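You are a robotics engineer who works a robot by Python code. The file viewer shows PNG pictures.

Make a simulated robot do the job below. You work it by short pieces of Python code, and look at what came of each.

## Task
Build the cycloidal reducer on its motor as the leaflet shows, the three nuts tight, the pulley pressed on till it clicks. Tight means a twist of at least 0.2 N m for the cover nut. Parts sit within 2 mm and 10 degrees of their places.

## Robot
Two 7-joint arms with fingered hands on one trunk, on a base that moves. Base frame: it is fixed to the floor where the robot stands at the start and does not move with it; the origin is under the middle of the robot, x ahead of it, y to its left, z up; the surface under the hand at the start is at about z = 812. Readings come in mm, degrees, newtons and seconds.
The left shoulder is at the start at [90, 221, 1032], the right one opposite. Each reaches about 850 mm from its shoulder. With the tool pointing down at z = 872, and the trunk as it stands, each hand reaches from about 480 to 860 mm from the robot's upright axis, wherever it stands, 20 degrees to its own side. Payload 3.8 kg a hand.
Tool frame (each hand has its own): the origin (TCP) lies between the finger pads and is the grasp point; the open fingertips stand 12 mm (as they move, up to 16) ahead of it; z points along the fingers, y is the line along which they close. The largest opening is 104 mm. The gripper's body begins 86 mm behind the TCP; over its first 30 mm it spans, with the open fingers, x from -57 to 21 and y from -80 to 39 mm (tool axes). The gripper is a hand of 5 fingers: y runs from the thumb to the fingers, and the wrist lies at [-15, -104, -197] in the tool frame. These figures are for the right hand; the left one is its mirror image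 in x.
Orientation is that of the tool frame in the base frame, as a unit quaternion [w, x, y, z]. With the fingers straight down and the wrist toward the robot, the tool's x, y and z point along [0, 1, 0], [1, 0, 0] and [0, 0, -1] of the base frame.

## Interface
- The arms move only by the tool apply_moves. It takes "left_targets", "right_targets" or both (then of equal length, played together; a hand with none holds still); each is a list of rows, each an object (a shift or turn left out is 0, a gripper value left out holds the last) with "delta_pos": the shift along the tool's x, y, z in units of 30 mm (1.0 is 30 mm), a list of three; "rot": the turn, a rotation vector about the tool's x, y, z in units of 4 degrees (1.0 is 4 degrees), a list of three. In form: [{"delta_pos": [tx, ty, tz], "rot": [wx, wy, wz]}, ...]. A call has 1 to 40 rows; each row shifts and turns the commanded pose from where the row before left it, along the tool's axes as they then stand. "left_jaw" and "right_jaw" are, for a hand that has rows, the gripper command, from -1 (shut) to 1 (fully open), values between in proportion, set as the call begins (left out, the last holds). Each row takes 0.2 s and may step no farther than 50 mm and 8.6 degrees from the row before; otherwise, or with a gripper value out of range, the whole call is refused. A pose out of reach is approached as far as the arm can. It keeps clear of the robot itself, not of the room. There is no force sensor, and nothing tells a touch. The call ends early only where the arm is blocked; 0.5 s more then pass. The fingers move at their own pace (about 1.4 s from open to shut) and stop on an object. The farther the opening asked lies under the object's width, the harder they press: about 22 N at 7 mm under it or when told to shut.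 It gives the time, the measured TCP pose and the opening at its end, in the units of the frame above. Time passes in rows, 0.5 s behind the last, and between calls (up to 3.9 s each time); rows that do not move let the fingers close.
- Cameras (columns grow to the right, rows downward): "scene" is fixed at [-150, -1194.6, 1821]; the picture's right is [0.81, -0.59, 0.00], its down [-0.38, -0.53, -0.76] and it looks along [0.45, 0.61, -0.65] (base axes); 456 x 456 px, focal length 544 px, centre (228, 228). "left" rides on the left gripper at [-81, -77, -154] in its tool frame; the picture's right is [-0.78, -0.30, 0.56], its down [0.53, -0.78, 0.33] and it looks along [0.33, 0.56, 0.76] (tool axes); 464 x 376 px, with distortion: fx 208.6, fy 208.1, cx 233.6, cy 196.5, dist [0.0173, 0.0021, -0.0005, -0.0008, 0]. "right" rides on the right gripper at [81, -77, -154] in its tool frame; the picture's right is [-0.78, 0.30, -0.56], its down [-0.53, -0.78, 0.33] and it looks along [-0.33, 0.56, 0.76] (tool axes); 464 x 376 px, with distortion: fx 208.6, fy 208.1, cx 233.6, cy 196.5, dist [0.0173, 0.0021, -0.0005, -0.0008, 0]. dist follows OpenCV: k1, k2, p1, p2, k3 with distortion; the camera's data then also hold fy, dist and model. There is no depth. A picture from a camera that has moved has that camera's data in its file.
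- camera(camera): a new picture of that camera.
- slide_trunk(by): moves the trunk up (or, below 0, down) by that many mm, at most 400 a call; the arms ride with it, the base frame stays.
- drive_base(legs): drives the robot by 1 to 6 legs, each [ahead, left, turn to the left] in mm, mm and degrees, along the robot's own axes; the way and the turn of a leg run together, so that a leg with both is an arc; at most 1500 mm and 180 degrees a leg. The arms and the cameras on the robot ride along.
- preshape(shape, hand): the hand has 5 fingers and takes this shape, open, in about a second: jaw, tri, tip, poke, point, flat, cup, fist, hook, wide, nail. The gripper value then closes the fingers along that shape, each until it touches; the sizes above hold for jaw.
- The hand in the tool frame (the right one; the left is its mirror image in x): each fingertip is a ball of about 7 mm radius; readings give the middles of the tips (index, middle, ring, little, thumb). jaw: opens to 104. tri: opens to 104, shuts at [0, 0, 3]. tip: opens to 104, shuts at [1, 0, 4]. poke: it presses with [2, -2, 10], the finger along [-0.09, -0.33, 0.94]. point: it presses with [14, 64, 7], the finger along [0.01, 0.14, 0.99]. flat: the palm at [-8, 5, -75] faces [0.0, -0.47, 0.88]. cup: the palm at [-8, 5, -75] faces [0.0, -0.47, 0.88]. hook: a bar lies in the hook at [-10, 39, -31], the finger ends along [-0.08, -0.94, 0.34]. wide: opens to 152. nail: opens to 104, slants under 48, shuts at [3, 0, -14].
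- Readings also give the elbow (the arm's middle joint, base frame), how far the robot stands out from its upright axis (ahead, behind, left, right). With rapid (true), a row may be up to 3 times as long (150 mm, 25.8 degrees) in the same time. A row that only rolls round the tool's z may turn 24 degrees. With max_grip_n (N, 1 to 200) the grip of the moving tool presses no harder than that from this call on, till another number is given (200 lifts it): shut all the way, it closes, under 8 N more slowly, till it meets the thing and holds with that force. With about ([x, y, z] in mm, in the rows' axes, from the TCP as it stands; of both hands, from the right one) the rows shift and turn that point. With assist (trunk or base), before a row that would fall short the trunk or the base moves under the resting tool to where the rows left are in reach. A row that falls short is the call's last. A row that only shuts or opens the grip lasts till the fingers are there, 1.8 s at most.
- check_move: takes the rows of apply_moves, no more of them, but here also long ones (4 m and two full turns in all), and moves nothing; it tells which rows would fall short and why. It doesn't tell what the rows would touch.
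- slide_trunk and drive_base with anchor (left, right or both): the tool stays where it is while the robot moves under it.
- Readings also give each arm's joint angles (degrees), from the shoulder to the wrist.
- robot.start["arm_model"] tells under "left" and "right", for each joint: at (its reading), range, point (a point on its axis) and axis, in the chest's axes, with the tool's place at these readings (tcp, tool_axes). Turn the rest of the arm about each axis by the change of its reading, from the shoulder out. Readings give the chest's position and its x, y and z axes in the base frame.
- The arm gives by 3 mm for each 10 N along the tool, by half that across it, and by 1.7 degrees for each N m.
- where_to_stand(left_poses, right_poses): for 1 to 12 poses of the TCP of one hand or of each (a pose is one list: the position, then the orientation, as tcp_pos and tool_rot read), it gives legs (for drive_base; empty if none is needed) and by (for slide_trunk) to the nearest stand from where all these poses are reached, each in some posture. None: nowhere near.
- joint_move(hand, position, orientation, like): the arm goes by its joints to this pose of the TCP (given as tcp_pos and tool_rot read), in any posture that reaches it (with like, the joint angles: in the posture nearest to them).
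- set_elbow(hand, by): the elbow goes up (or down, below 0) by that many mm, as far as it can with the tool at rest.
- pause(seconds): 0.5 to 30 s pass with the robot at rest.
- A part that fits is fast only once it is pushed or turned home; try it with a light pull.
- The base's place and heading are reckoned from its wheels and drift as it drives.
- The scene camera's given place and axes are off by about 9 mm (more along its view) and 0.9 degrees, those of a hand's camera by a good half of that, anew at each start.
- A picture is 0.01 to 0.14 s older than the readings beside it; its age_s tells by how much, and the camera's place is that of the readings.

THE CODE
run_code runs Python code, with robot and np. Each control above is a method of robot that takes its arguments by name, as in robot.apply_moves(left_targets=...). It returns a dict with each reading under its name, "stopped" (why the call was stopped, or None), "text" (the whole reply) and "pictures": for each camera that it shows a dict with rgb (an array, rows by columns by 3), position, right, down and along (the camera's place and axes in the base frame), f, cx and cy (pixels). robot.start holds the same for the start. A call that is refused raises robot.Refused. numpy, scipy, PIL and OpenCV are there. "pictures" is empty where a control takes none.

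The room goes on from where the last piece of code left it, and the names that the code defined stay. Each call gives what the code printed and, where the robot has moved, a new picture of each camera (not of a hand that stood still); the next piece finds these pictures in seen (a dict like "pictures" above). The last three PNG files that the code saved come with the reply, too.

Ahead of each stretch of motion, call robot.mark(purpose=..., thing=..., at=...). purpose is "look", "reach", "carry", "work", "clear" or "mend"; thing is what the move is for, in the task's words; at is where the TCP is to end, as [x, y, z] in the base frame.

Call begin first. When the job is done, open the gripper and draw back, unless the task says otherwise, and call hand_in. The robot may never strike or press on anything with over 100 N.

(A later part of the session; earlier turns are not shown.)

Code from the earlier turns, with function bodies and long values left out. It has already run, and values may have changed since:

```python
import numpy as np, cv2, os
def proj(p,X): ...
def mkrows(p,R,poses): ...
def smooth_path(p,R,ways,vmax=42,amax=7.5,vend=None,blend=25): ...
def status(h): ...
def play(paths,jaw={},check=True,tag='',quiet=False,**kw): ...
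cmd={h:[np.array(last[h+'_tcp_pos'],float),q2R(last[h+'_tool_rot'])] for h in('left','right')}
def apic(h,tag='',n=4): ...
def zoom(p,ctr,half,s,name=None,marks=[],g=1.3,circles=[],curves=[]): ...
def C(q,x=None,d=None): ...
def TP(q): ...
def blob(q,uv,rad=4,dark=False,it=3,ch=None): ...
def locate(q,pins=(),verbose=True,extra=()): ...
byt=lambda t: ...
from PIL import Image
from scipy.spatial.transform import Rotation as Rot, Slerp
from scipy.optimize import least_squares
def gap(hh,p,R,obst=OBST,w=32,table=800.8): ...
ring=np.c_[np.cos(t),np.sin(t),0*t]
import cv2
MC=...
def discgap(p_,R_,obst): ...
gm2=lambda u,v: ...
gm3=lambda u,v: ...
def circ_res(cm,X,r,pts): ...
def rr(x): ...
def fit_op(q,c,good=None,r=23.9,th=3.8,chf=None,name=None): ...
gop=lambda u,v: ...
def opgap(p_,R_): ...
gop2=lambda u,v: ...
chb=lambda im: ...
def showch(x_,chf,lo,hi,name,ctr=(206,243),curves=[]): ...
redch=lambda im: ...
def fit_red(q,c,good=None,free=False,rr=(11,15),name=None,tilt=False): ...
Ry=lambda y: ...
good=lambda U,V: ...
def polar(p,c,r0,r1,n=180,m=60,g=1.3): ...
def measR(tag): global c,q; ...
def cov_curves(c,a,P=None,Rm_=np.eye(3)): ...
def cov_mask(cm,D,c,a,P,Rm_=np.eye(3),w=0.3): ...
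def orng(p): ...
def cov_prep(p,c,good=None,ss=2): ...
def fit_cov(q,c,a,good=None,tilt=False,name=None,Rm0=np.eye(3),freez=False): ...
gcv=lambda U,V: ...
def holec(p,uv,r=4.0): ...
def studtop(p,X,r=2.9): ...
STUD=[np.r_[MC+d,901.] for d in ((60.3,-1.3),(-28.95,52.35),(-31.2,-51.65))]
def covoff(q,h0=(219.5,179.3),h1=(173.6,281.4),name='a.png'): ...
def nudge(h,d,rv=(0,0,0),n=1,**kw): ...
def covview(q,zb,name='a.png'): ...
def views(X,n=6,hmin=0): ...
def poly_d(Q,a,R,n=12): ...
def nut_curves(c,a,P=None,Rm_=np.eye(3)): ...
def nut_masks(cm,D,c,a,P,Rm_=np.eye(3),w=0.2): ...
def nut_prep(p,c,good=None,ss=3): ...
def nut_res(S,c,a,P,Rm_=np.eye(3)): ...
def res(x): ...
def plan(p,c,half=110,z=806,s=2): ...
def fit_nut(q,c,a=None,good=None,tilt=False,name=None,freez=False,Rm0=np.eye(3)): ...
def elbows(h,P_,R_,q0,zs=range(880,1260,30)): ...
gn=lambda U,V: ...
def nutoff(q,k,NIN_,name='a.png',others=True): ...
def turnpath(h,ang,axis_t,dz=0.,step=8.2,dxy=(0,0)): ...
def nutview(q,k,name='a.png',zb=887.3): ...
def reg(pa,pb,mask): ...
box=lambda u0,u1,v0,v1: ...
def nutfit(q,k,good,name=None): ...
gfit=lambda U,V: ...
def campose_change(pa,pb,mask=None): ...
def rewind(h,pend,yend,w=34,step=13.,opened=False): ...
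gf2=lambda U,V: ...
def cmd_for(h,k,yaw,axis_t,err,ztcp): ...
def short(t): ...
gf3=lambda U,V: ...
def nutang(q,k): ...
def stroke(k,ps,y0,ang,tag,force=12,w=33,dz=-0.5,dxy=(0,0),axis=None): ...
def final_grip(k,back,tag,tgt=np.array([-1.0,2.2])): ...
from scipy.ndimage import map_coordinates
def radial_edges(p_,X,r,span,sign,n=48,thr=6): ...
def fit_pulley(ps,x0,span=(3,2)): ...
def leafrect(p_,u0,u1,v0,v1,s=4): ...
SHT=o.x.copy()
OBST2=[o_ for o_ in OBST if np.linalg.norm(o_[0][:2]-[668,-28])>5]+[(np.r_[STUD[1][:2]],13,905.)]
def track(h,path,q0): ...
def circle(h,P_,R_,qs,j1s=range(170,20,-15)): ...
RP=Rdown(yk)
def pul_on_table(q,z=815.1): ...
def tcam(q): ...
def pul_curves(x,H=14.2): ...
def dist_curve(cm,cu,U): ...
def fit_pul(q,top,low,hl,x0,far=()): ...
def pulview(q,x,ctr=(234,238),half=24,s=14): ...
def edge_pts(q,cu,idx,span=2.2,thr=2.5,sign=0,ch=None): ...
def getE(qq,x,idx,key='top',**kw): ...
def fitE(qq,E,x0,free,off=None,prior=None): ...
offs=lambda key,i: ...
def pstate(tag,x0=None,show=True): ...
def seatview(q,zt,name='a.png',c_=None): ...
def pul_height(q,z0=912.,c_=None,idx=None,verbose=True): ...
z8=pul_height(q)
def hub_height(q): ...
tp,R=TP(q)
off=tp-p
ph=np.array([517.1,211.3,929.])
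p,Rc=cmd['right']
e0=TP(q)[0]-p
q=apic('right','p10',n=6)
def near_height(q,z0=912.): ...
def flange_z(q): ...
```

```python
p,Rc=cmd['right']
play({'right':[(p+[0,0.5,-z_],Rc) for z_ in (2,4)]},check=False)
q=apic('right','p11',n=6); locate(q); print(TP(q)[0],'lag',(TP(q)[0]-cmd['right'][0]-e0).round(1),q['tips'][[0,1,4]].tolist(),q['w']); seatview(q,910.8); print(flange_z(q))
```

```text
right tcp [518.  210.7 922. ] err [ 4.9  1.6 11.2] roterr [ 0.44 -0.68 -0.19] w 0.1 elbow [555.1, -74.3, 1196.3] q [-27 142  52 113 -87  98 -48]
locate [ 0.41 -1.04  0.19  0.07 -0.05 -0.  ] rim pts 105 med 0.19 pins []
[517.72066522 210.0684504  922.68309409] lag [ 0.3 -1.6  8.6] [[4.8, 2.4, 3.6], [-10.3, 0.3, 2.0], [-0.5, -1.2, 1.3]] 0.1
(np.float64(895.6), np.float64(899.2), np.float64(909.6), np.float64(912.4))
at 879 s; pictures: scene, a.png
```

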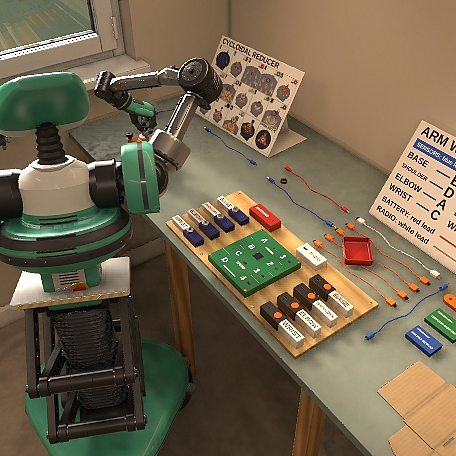

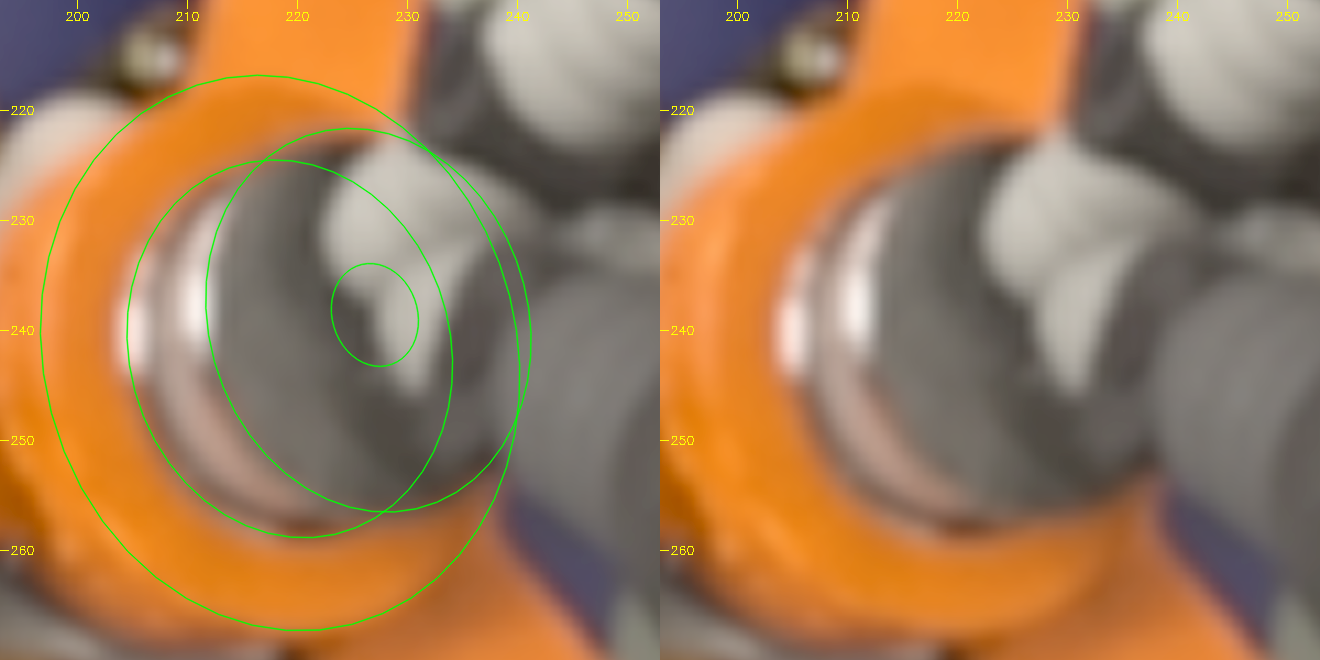

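```python
robot.mark(purpose='work',thing='pulley',at=[517.6,212.3,910.5])
p,Rc=cmd['right']
play({'right':[(p+[0,0,z_],Rc) for z_ in (6,12.5)]},check=False,quiet=True)
play({'right':[tuple(cmd['right'])]},jaw={'right':44},check=False)
q=apic('right','p12',n=6); locate(q); print(TP(q)[0]); z12=pul_height(q,911); print(flange_z(q)); seatview(q,z12)
```

```text
right tcp [517.1 214.6 924.7] err [4.  5.5 1.4] roterr [-0.09 -0.08 -0.03] w 43.6 elbow [556.7, -73.2, 1197.5] q [-27 142  53 112 -86  98 -49]
locate [ 0.67 -2.02  0.75  0.14 -0.05  0.  ] rim pts 128 med 0.21 pins []
[517.23668389 212.21219675 925.53653786]
top z (on the axis) 911.4 n 42 med 0.81 free xy at that z [516.23 210.98]
(np.float64(896.0), np.float64(902.8), np.float64(909.8), np.float64(913.2))
at 882 s; pictures: scene, right, a.png
```

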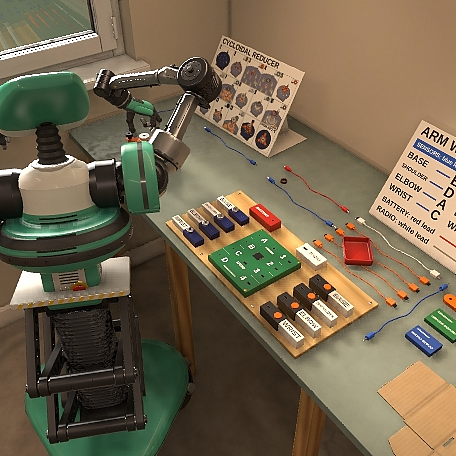

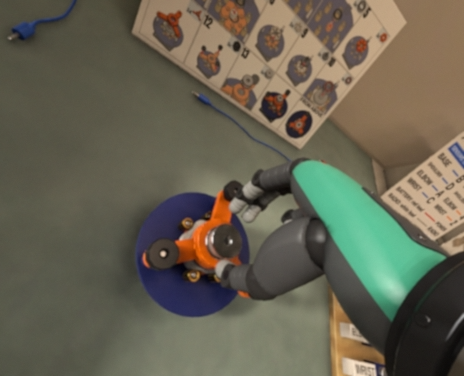

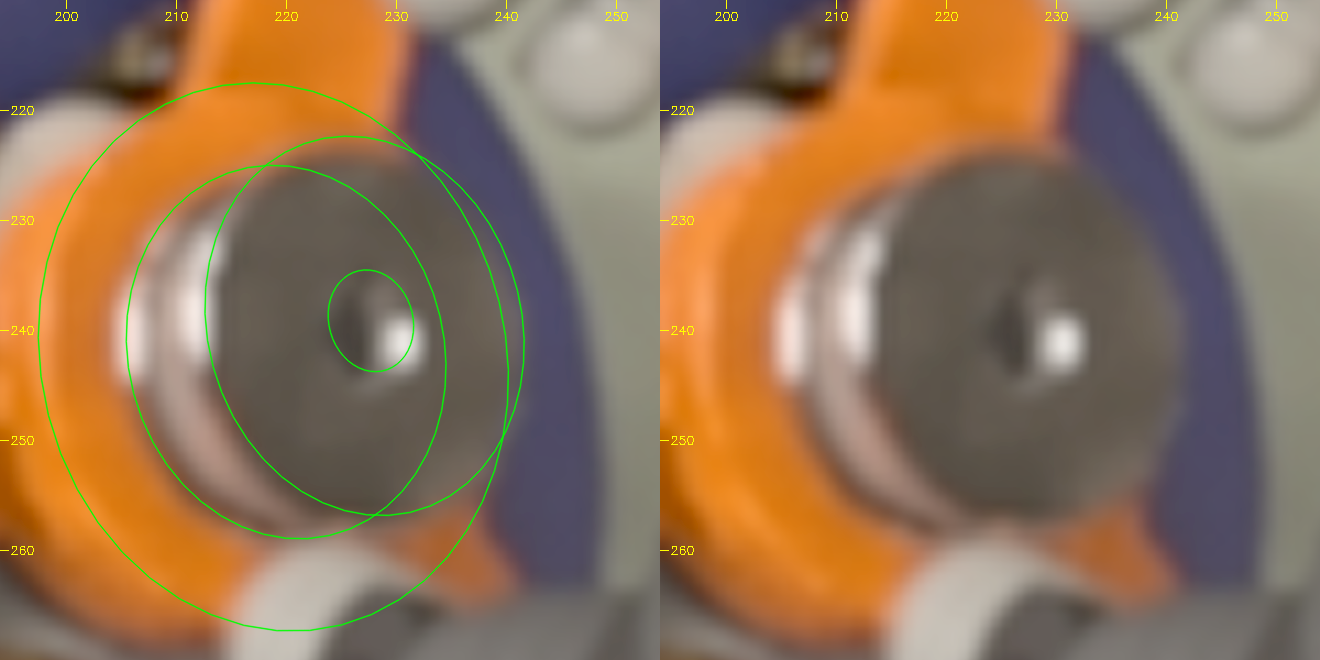

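```python
tp,R=TP(q); p,Rc=cmd['right']; off=tp-p
pg=np.array([516.7,211.5,910.2])
play({'right':[(p+(pg-tp)*f,Rc) for f in (.35,.7,.9,1)]},check=False)
qo=apic('right','p13',n=6); locate(qo); print(TP(qo)[0]); z13=pul_height(qo,911); print(flange_z(qo))
play({'right':[tuple(cmd['right'])]},jaw={'right':0},check=False,max_grip_n=5)
q=apic('right','p14',n=6); locate(q); print(TP(q)[0],q['tips'][[0,1,4]].tolist(),q['w']); print(flange_z(q)); seatview(q,z13); seatview(qo,z13,'b.png')
```

```text
right tcp [518.3 211.4 909.7] err [5.8 3.  1.7] roterr [-0.09 -0.08 -0.03] w 43.7 elbow [559.8, -72.1, 1189.8] q [-28 142  52 113 -88  98 -48]
locate [-0.41 -0.08 -0.17  0.3  -0.01  0.  ] rim pts 113 med 0.23 pins []
[517.18834635 211.28890597 909.87379327]
top z (on the axis) 912.41 n 36 med 0.87 free xy at that z [516.15 211.23]
(np.float64(896.6), np.float64(900.2), np.float64(910.6), np.float64(913.2))
right tcp [518.1 211.  909.5] err [5.6 2.6 1.5] roterr [-0.09 -0.08 -0.03] w 23.9 elbow [559.8, -72.1, 1189.8] q [-28 142  52 113 -88  98 -47]
locate [-0.28  0.04 -0.16  0.22 -0.03  0.  ] rim pts 104 med 0.22 pins []
[517.07112993 210.96315871 909.6830505 ] [[9.4, 18.3, 4.1], [-8.9, 17.4, 4.4], [0.4, -21.9, 3.0]] 23.9
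(np.float64(898.6), np.float64(901.6), np.float64(912.2), np.float64(915.0))
at 885 s; pictures: scene, right, a.png, b.png
```

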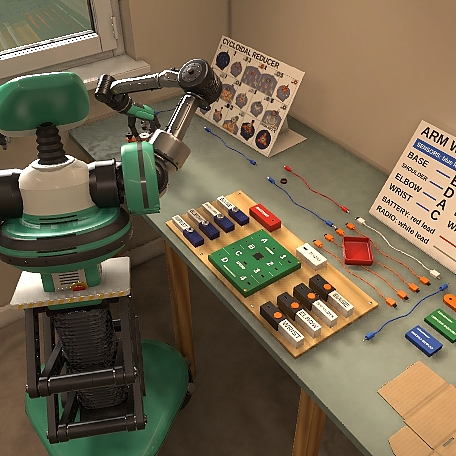

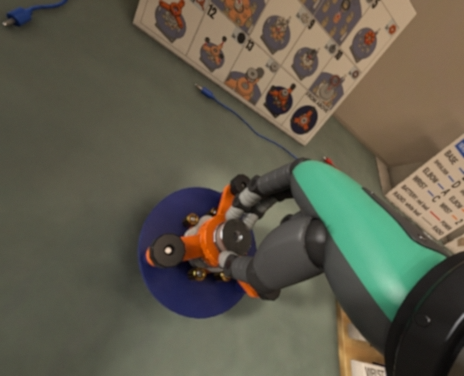

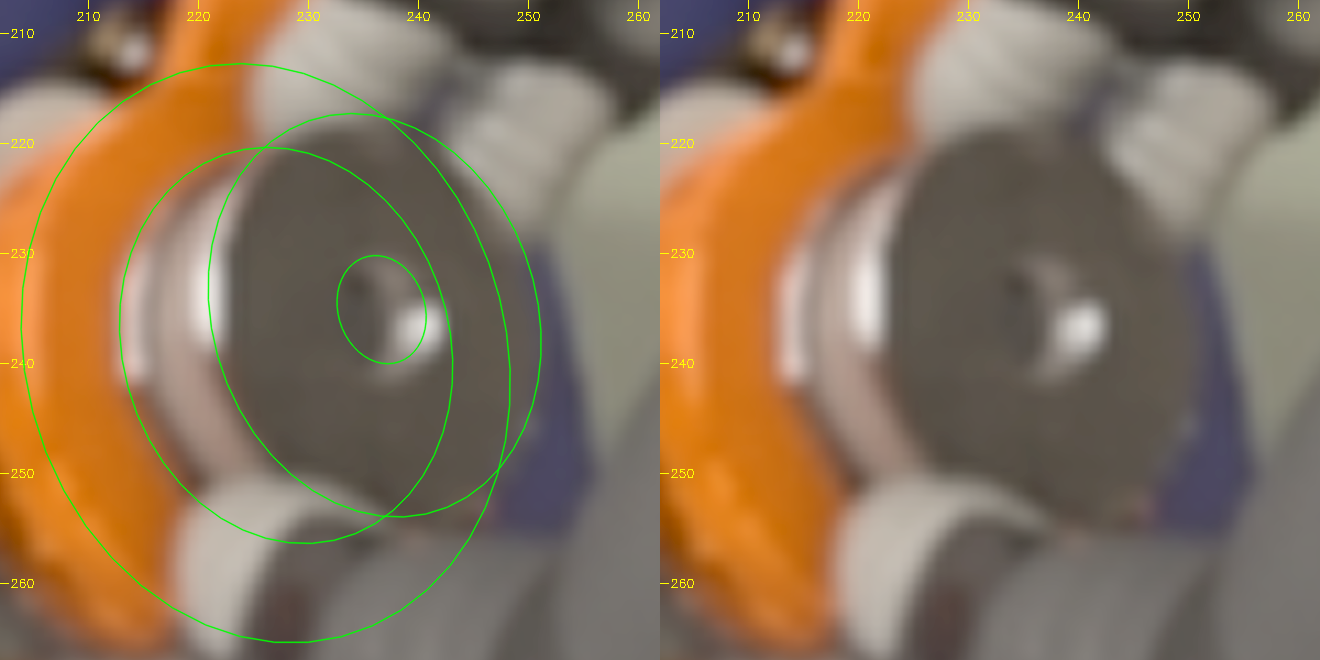

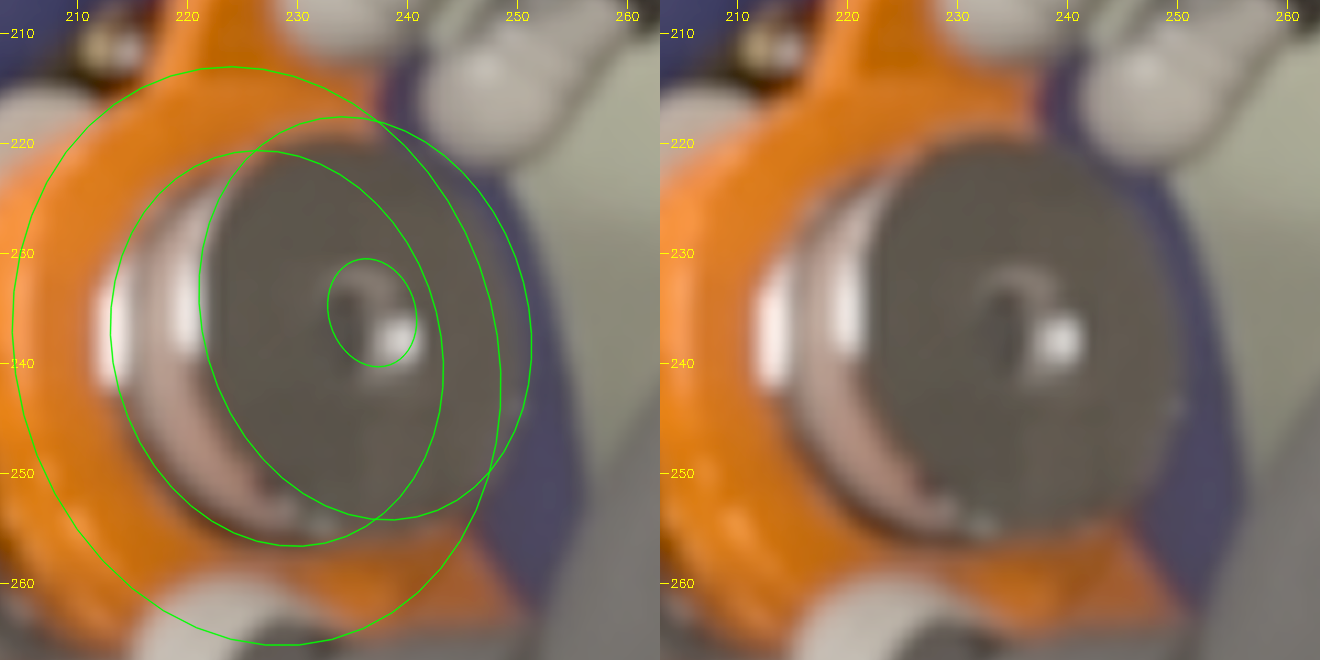

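```python
p,Rc=cmd['right']; e0=TP(q)[0]-p; q14=q
play({'right':[(p+[0,0,z_],Rc) for z_ in (1.5,3)]},check=False)
q=apic('right','p15',n=6); locate(q); print(TP(q)[0],'lag',(TP(q)[0]-cmd['right'][0]-e0).round(1),q['tips'][[0,1,4]].tolist(),q['w']); print(flange_z(q)); seatview(q,z13); campose_change(q14,q)
```

```text
right tcp [517.2 212.2 910.9] err [ 4.7  3.8 -0.1] roterr [-0.17 -0.15 -0.03] w 22.5 elbow [559.2, -71.2, 1188.4] q [-28 142  53 113 -87  98 -48]
locate [-0.17 -0.97  0.54  0.1   0.    0.  ] rim pts 97 med 0.16 pins []
[516.82734069 211.41963459 911.19401499] lag [-0.2  0.5 -1.5] [[8.9, 19.5, 5.0], [-8.9, 17.4, 4.4], [0.4, -21.9, 3.0]] 22.5
(np.float64(897.6), np.float64(901.0), np.float64(911.0), np.float64(914.2))
n 100 hand moved [-0.05  0.11  1.39] turned [-0.049  0.021  0.003] med 0.07
at 886 s; pictures: scene, a.png
```

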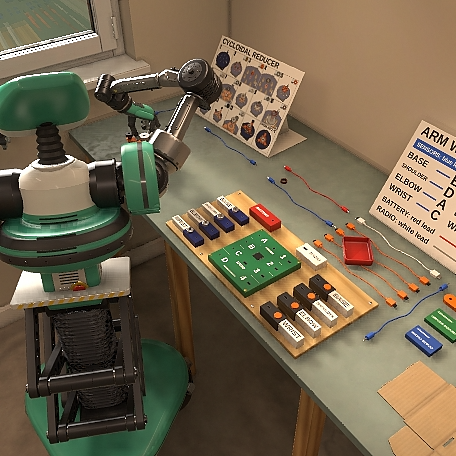

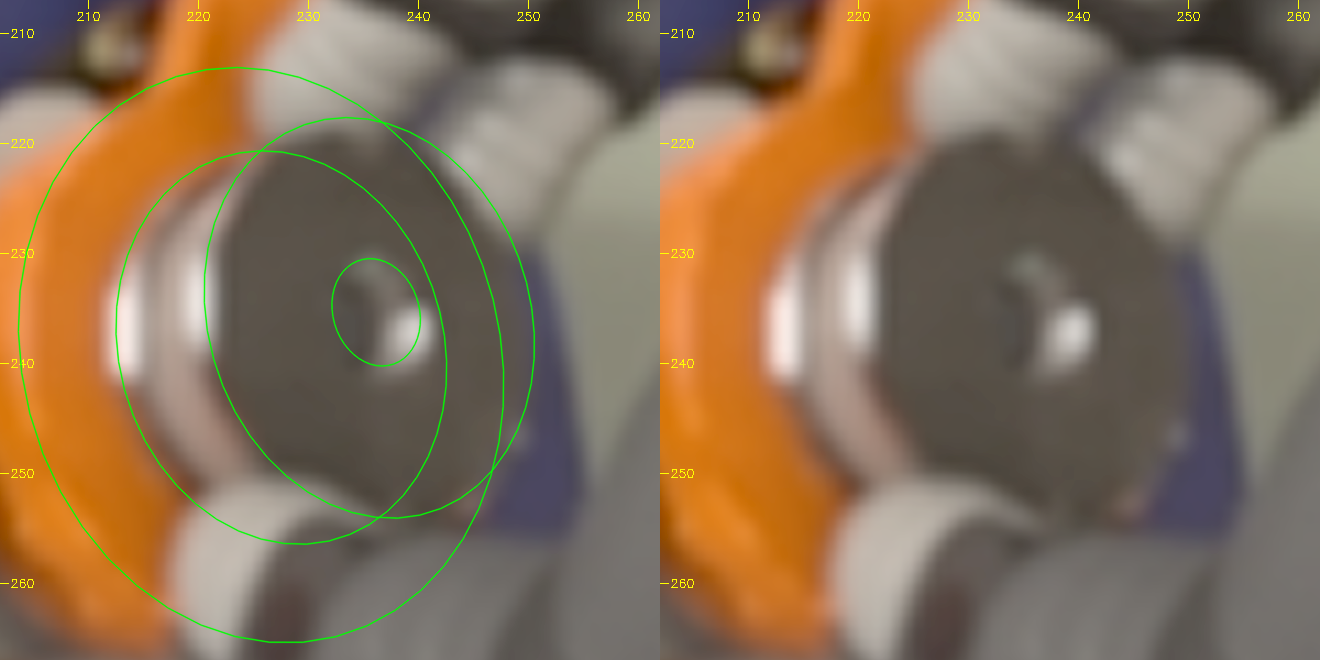

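```python
robot.mark(purpose='clear',thing='pulley',at=[500,170,1010.])
p,Rc=cmd['right']
play({'right':[(p+[0,0,-1.5],Rc)]},jaw={'right':48},check=False,max_grip_n=200)
q=apic('right','p16',n=6); locate(q); print(TP(q)[0]); z16=pul_height(q,911); print(flange_z(q)); seatview(q,z16)
p,Rc=cmd['right']
for end in ((470,150,1000),(450,200,1000),(500,170,1000),(430,230,990)):
    ways=[(p+[0,0,35],Rc,18),(np.array(end,float),Rc)]
    path=smooth_path(p,Rc,ways,blend=15); t=robot.check_move(right_targets=mkrows(p,Rc,path))['text']; print(end,len(path),short(t)[:150])
```

```text
right tcp [516.9 212.2 912.3] err [4.4 3.8 2.8] roterr [-0.01 -0.16 -0.03] w 26.4 elbow [559.2, -71.2, 1188.4] q [-28 142  53 113 -87  98 -48]
locate [ 0.87 -0.72 -0.25  0.13  0.    0.  ] rim pts 110 med 0.18 pins []
[517.35938397 210.64278931 911.7480947 ]
top z (on the axis) 913.43 n 37 med 0.88 free xy at that z [515.79 211.35]
(np.float64(898.0), np.float64(901.0), np.float64(911.4), np.float64(914.8))
(470, 150, 1000) 5 ok
(450, 200, 1000) 5 ok
(500, 170, 1000) 4 ok
(430, 230, 990) 5 right hand would fall short: row 5 (row 5: joint 2, 6 at its end (1 is at the shoulder); short by 21.0 mm and 0.0 degrees; another posture of the arm
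at 887 s; pictures: scene, right, a.png
```

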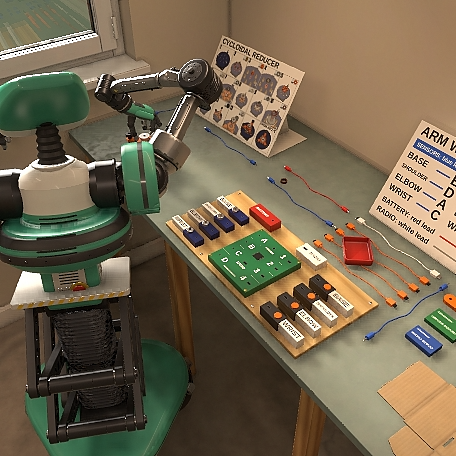

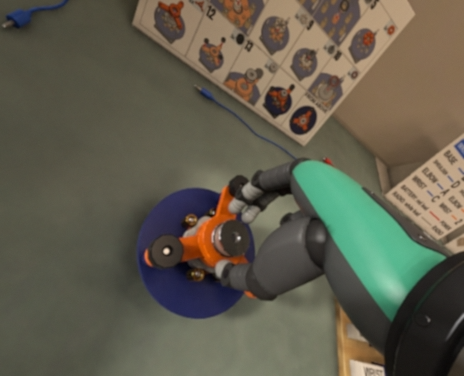

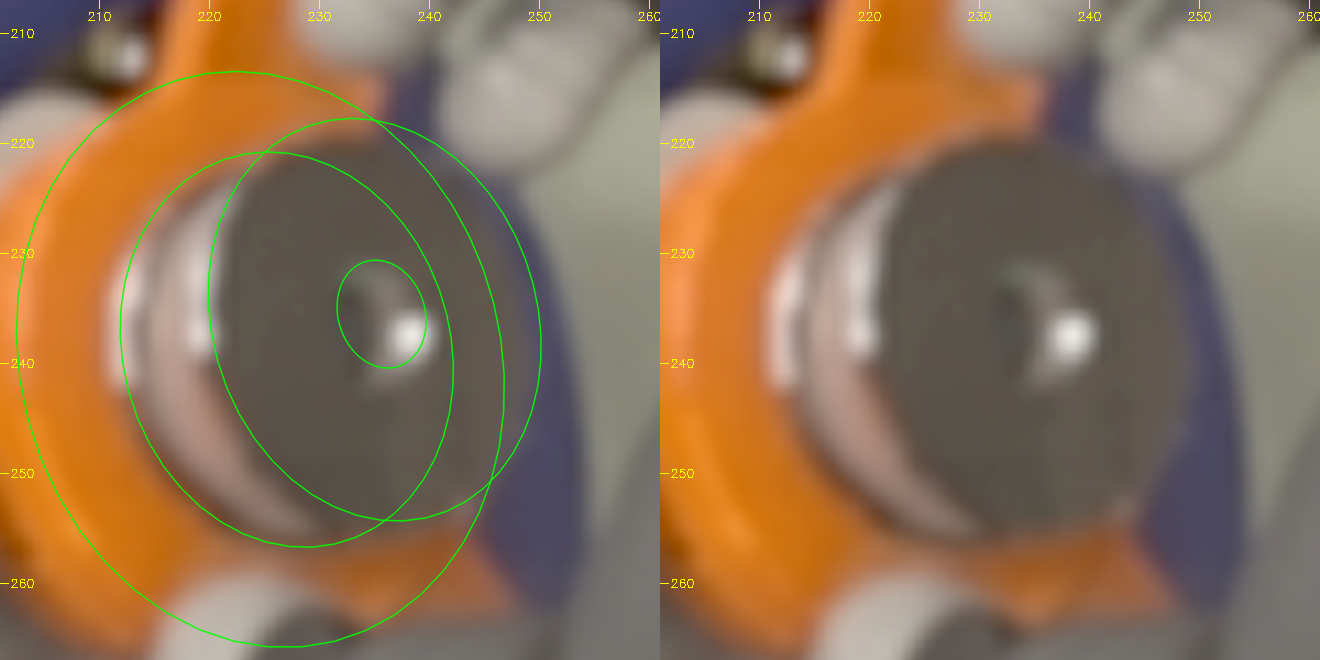

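```python
end=np.array([577,118,965.]); robot.mark(purpose='clear',thing='pulley',at=(end+[4.5,3,2]).tolist())
ways=[(p+[0,0,34],Rc,18),(end,Rc)]
path=smooth_path(p,Rc,ways,blend=14); print([round(gap('right',a+[4.5,2.5,2],b,OBST2+[(MC,17,913)],w=48),1) for a,b in path])
play({'right':path})
q=apic('right','p17',n=8); locate(q); print(TP(q)[0],C(q)['position'])
X=np.r_[MC,910.7]
Image.fromarray(np.hstack([zoom(q,X,36,9,g=1.4,curves=[X+16.5*ring,X+4.43*ring,np.r_[MC,896]+25*ring]),zoom(q,X,36,9,g=1.4)])).save('a.png')
zoom(q,X,100,5,'b.png',g=1.4)
```

```text
[np.float64(11.2), np.float64(23.6), np.float64(31.5), np.float64(56.1), np.float64(72.8)]
right tcp [582.9 121.1 967.4] err [5.9 3.1 2.4] roterr [0.   0.   0.05] w 48.2 elbow [577.8, -189.1, 1186.6] q [ -4 124  38 124 -89 102 -62]
locate [ 0.09 -1.03  0.07 -0.02 -0.    0.02] rim pts 74 med 0.17 pins []
[581.96925069 120.05583802 967.85689042] [ 516.77890872  214.8474692  1122.86580346]
at 888 s; pictures: scene, right, a.png, b.png
```

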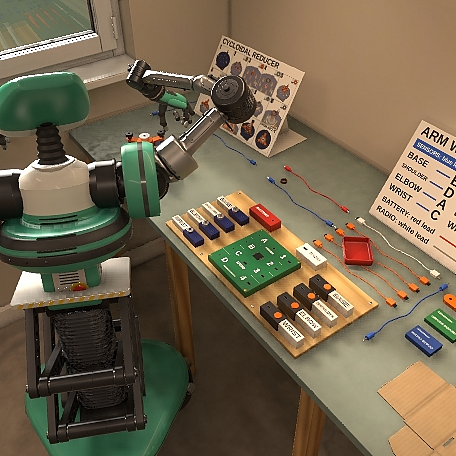

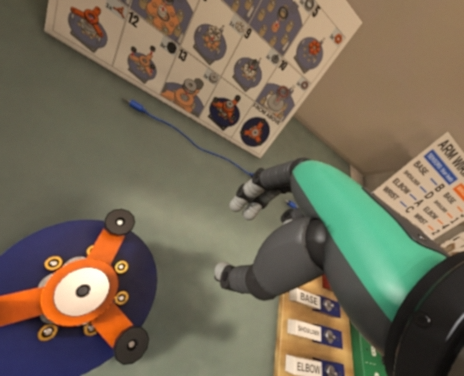

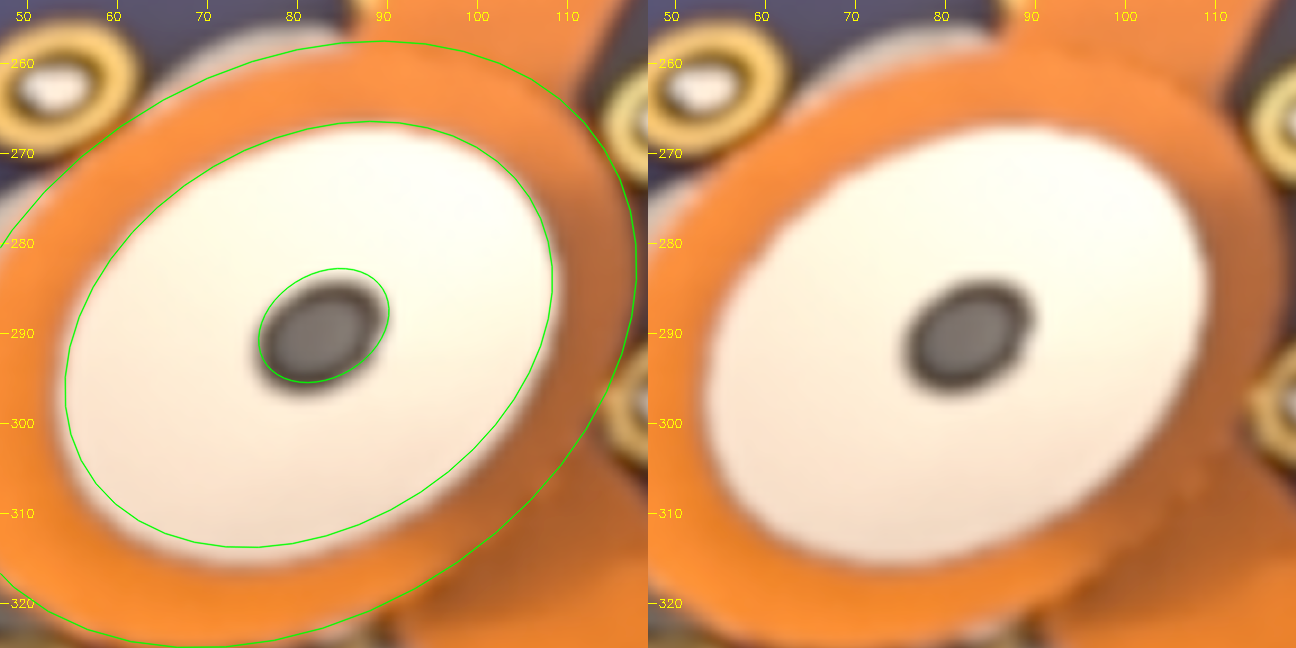

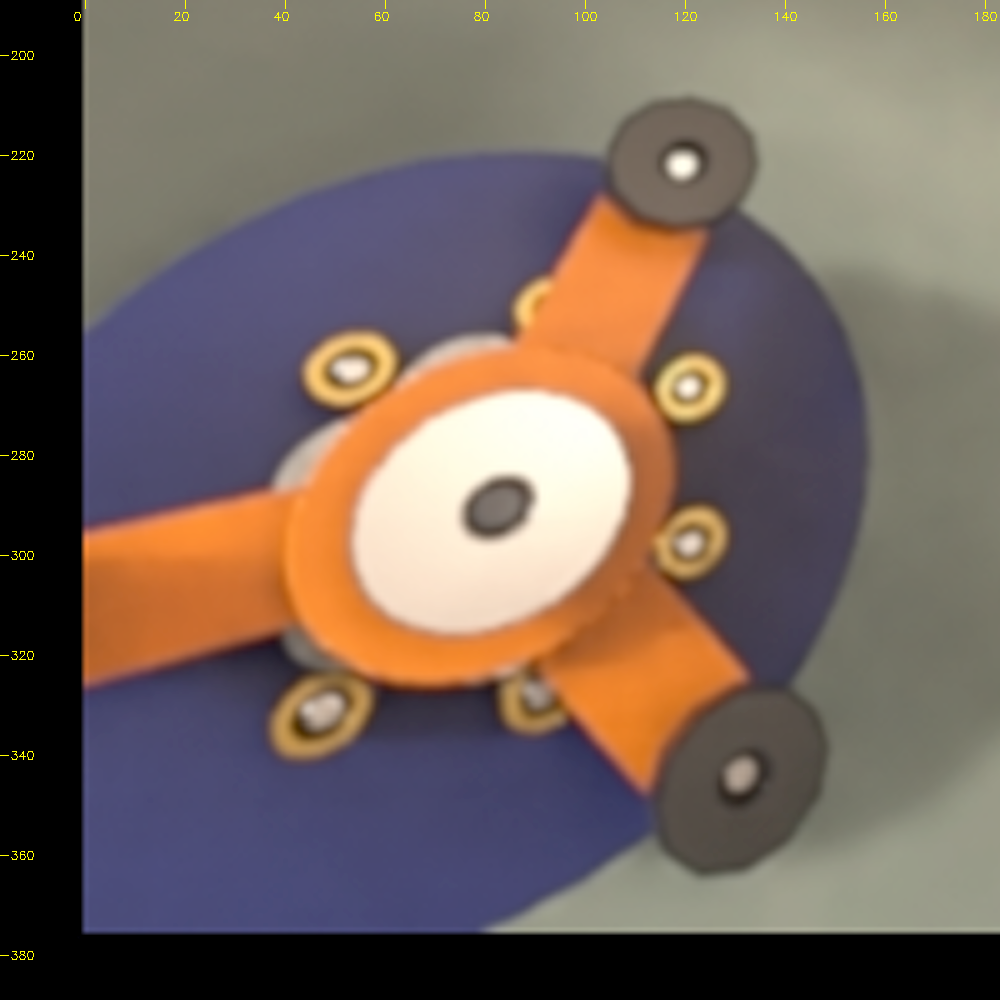

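```python
cm=C(q); tp,R=TP(q)
E=edge_pts(q,(X+16.8*ring-tp)@R,range(47),span=3,ch=(0,0,1),sign=-1); U=np.array([e[1] for e in E])
o=least_squares(lambda x:dist_curve(cm,np.r_[x[:2],910.7]+x[2]*ring,U),[*MC,16.8]); print('pulley xy,r',o.x.round(2),len(U)); cp=o.x[:2]
Eh=edge_pts(q,(np.r_[MC-[.4,0],896]+24.7*ring-tp)@R,range(47),span=3,ch=(1,0,-1),sign=-1,thr=14); Uh=np.array([e[1] for e in Eh])
oh=least_squares(lambda x:dist_curve(cm,np.r_[x[:2],896]+x[2]*ring,Uh),[*MC,24.8],loss='soft_l1',f_scale=.3); print('hub xy,r',oh.x.round(2),len(Uh))
for t in ('p8','p12','p13','p16'):
    qq=byt(t); c2=C(qq); t2,R2=TP(qq)
    # references near the same height: stud 1 top (bright) and hub's near edge
    u1=studtop(qq,np.r_[STUD[1][:2],901.]) if False else None
    Eh=edge_pts(qq,(np.r_[oh.x[:2],896]+oh.x[2]*ring-t2)@R2,range(47),span=3,ch=(1,0,-1),sign=-1,thr=14)
    E=edge_pts(qq,(np.r_[cp,911.5]+16.6*ring-t2)@R2,list(range(3,34)),span=2.5,ch=(1,0,-1)); U=np.array([e[1] for e in E])
    E2_=edge_pts(qq,(np.r_[cp,911.5]+16.6*ring-t2)@R2,range(47),span=2.5); U=np.vstack([U,[e[1] for e in E2_]])
    oz=least_squares(lambda z:dist_curve(c2,np.r_[cp,z]+16.5*ring,U),[911.],loss='soft_l1',f_scale=.3)
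    of=least_squares(lambda y:dist_curve(c2,np.r_[cp+y[0]*np.array([.81,.58]),y[1]]+16.5*ring,U),[0,911.],loss='soft_l1',f_scale=.3)
    un=blob(qq,proj(c2,np.r_[STUD[1][:2],901.]),3,ch=(1,1,1)); 
    print(t,'z',oz.x.round(2),'side,z',of.x.round(2),'stud1 px err',(un-proj(c2,np.r_[STUD[1][:2],901.])).round(2))
Image.fromarray(np.hstack([zoom(byt(t),np.r_[cp,903],(24,30),9,g=1.4,curves=[np.r_[cp,910.7]+16.5*ring,np.r_[oh.x[:2],896]+oh.x[2]*ring]) for t in ('p8','p13','p16')])).save('a.png')
```

```text
pulley xy,r [516.73 211.12  16.76] 47
hub xy,r [517.06 211.37  24.99] 35
p8 z [912.2] side,z [1.000e-02 9.122e+02] stud1 px err [0.34 0.09]
p12 z [911.] side,z [-4.0000e-01  9.1098e+02] stud1 px err [ 0.58 -0.04]
p13 z [911.33] side,z [-5.7000e-01  9.1114e+02] stud1 px err [ 0.96 -0.14]
p16 z [911.78] side,z [-5.4000e-01  9.1184e+02] stud1 px err [0.53 0.06]
at 888 s; pictures: a.png
```

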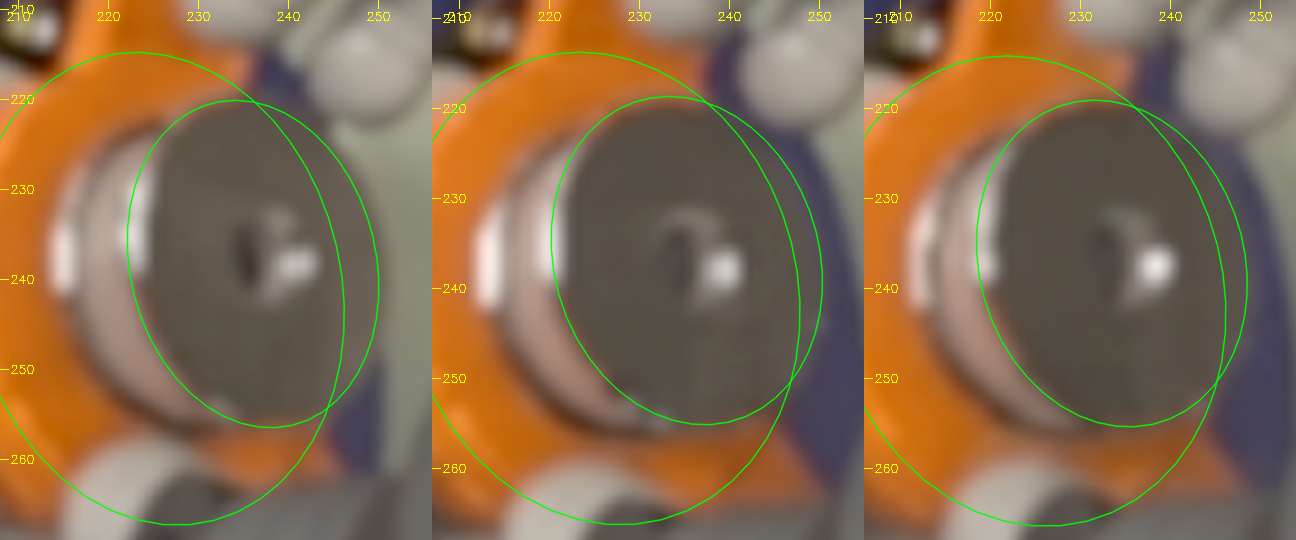

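```python
s0=robot.start['pictures']['scene']['rgb']; s1=apic('scene')['rgb']
up=lambda a:cv2.resize(a[20:456,60:456],None,fx=1.75,fy=1.75,interpolation=cv2.INTER_CUBIC)
Image.fromarray(np.hstack([up(s0),up(s1)])).save('a.png')
Image.fromarray(np.hstack([zoom(byt(t),np.r_[cp,911],9,24,g=1.8) for t in ('p8','p13','p16')])).save('b.png')
status('right'); status('left')
```

```text
right tcp [582.9 121.1 967.4] err [5.9 3.1 2.4] roterr [0.   0.   0.05] w 48.2 elbow [577.8, -189.1, 1186.6] q [ -4 124  38 124 -89 102 -62]
left tcp [127.2 384.  944.1] err [ 1.2 -0.3 -0.9] roterr [ 0.11 -0.02  0.01] w 22.5 elbow [-247.7, 256.0, 1081.5] q [132  70 -94 131  75 -84  66]
at 888 s; pictures: a.png, b.png
```

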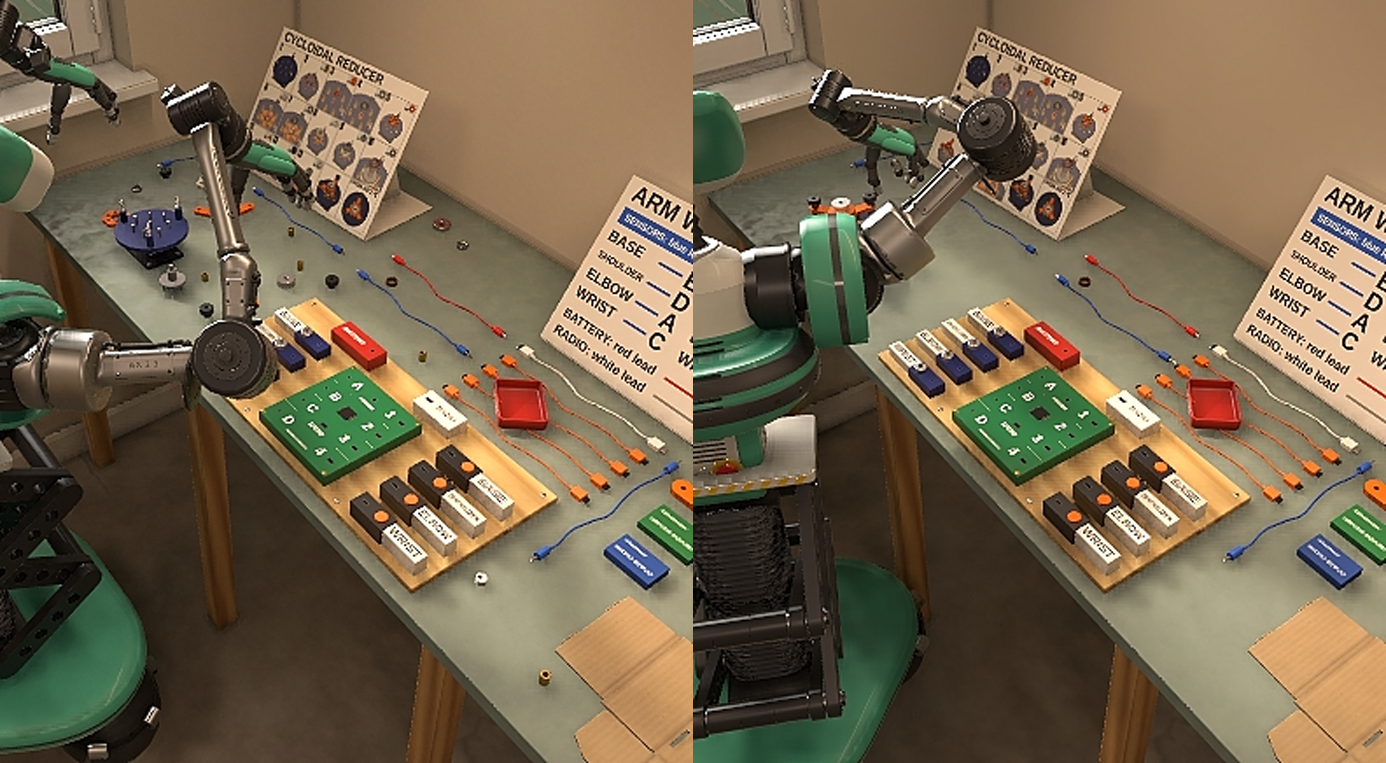

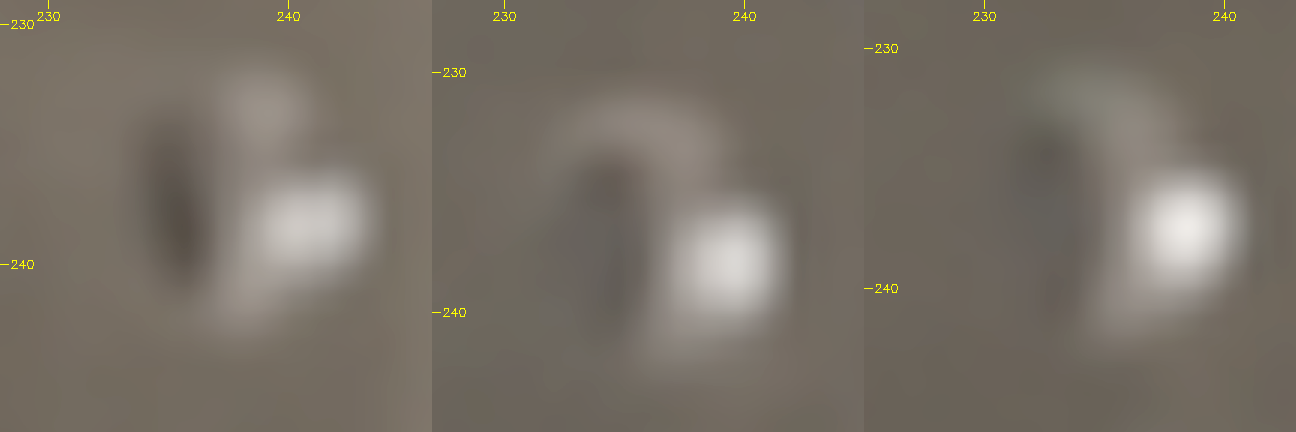

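Request:
hand_in()

```text
Handed in.
```

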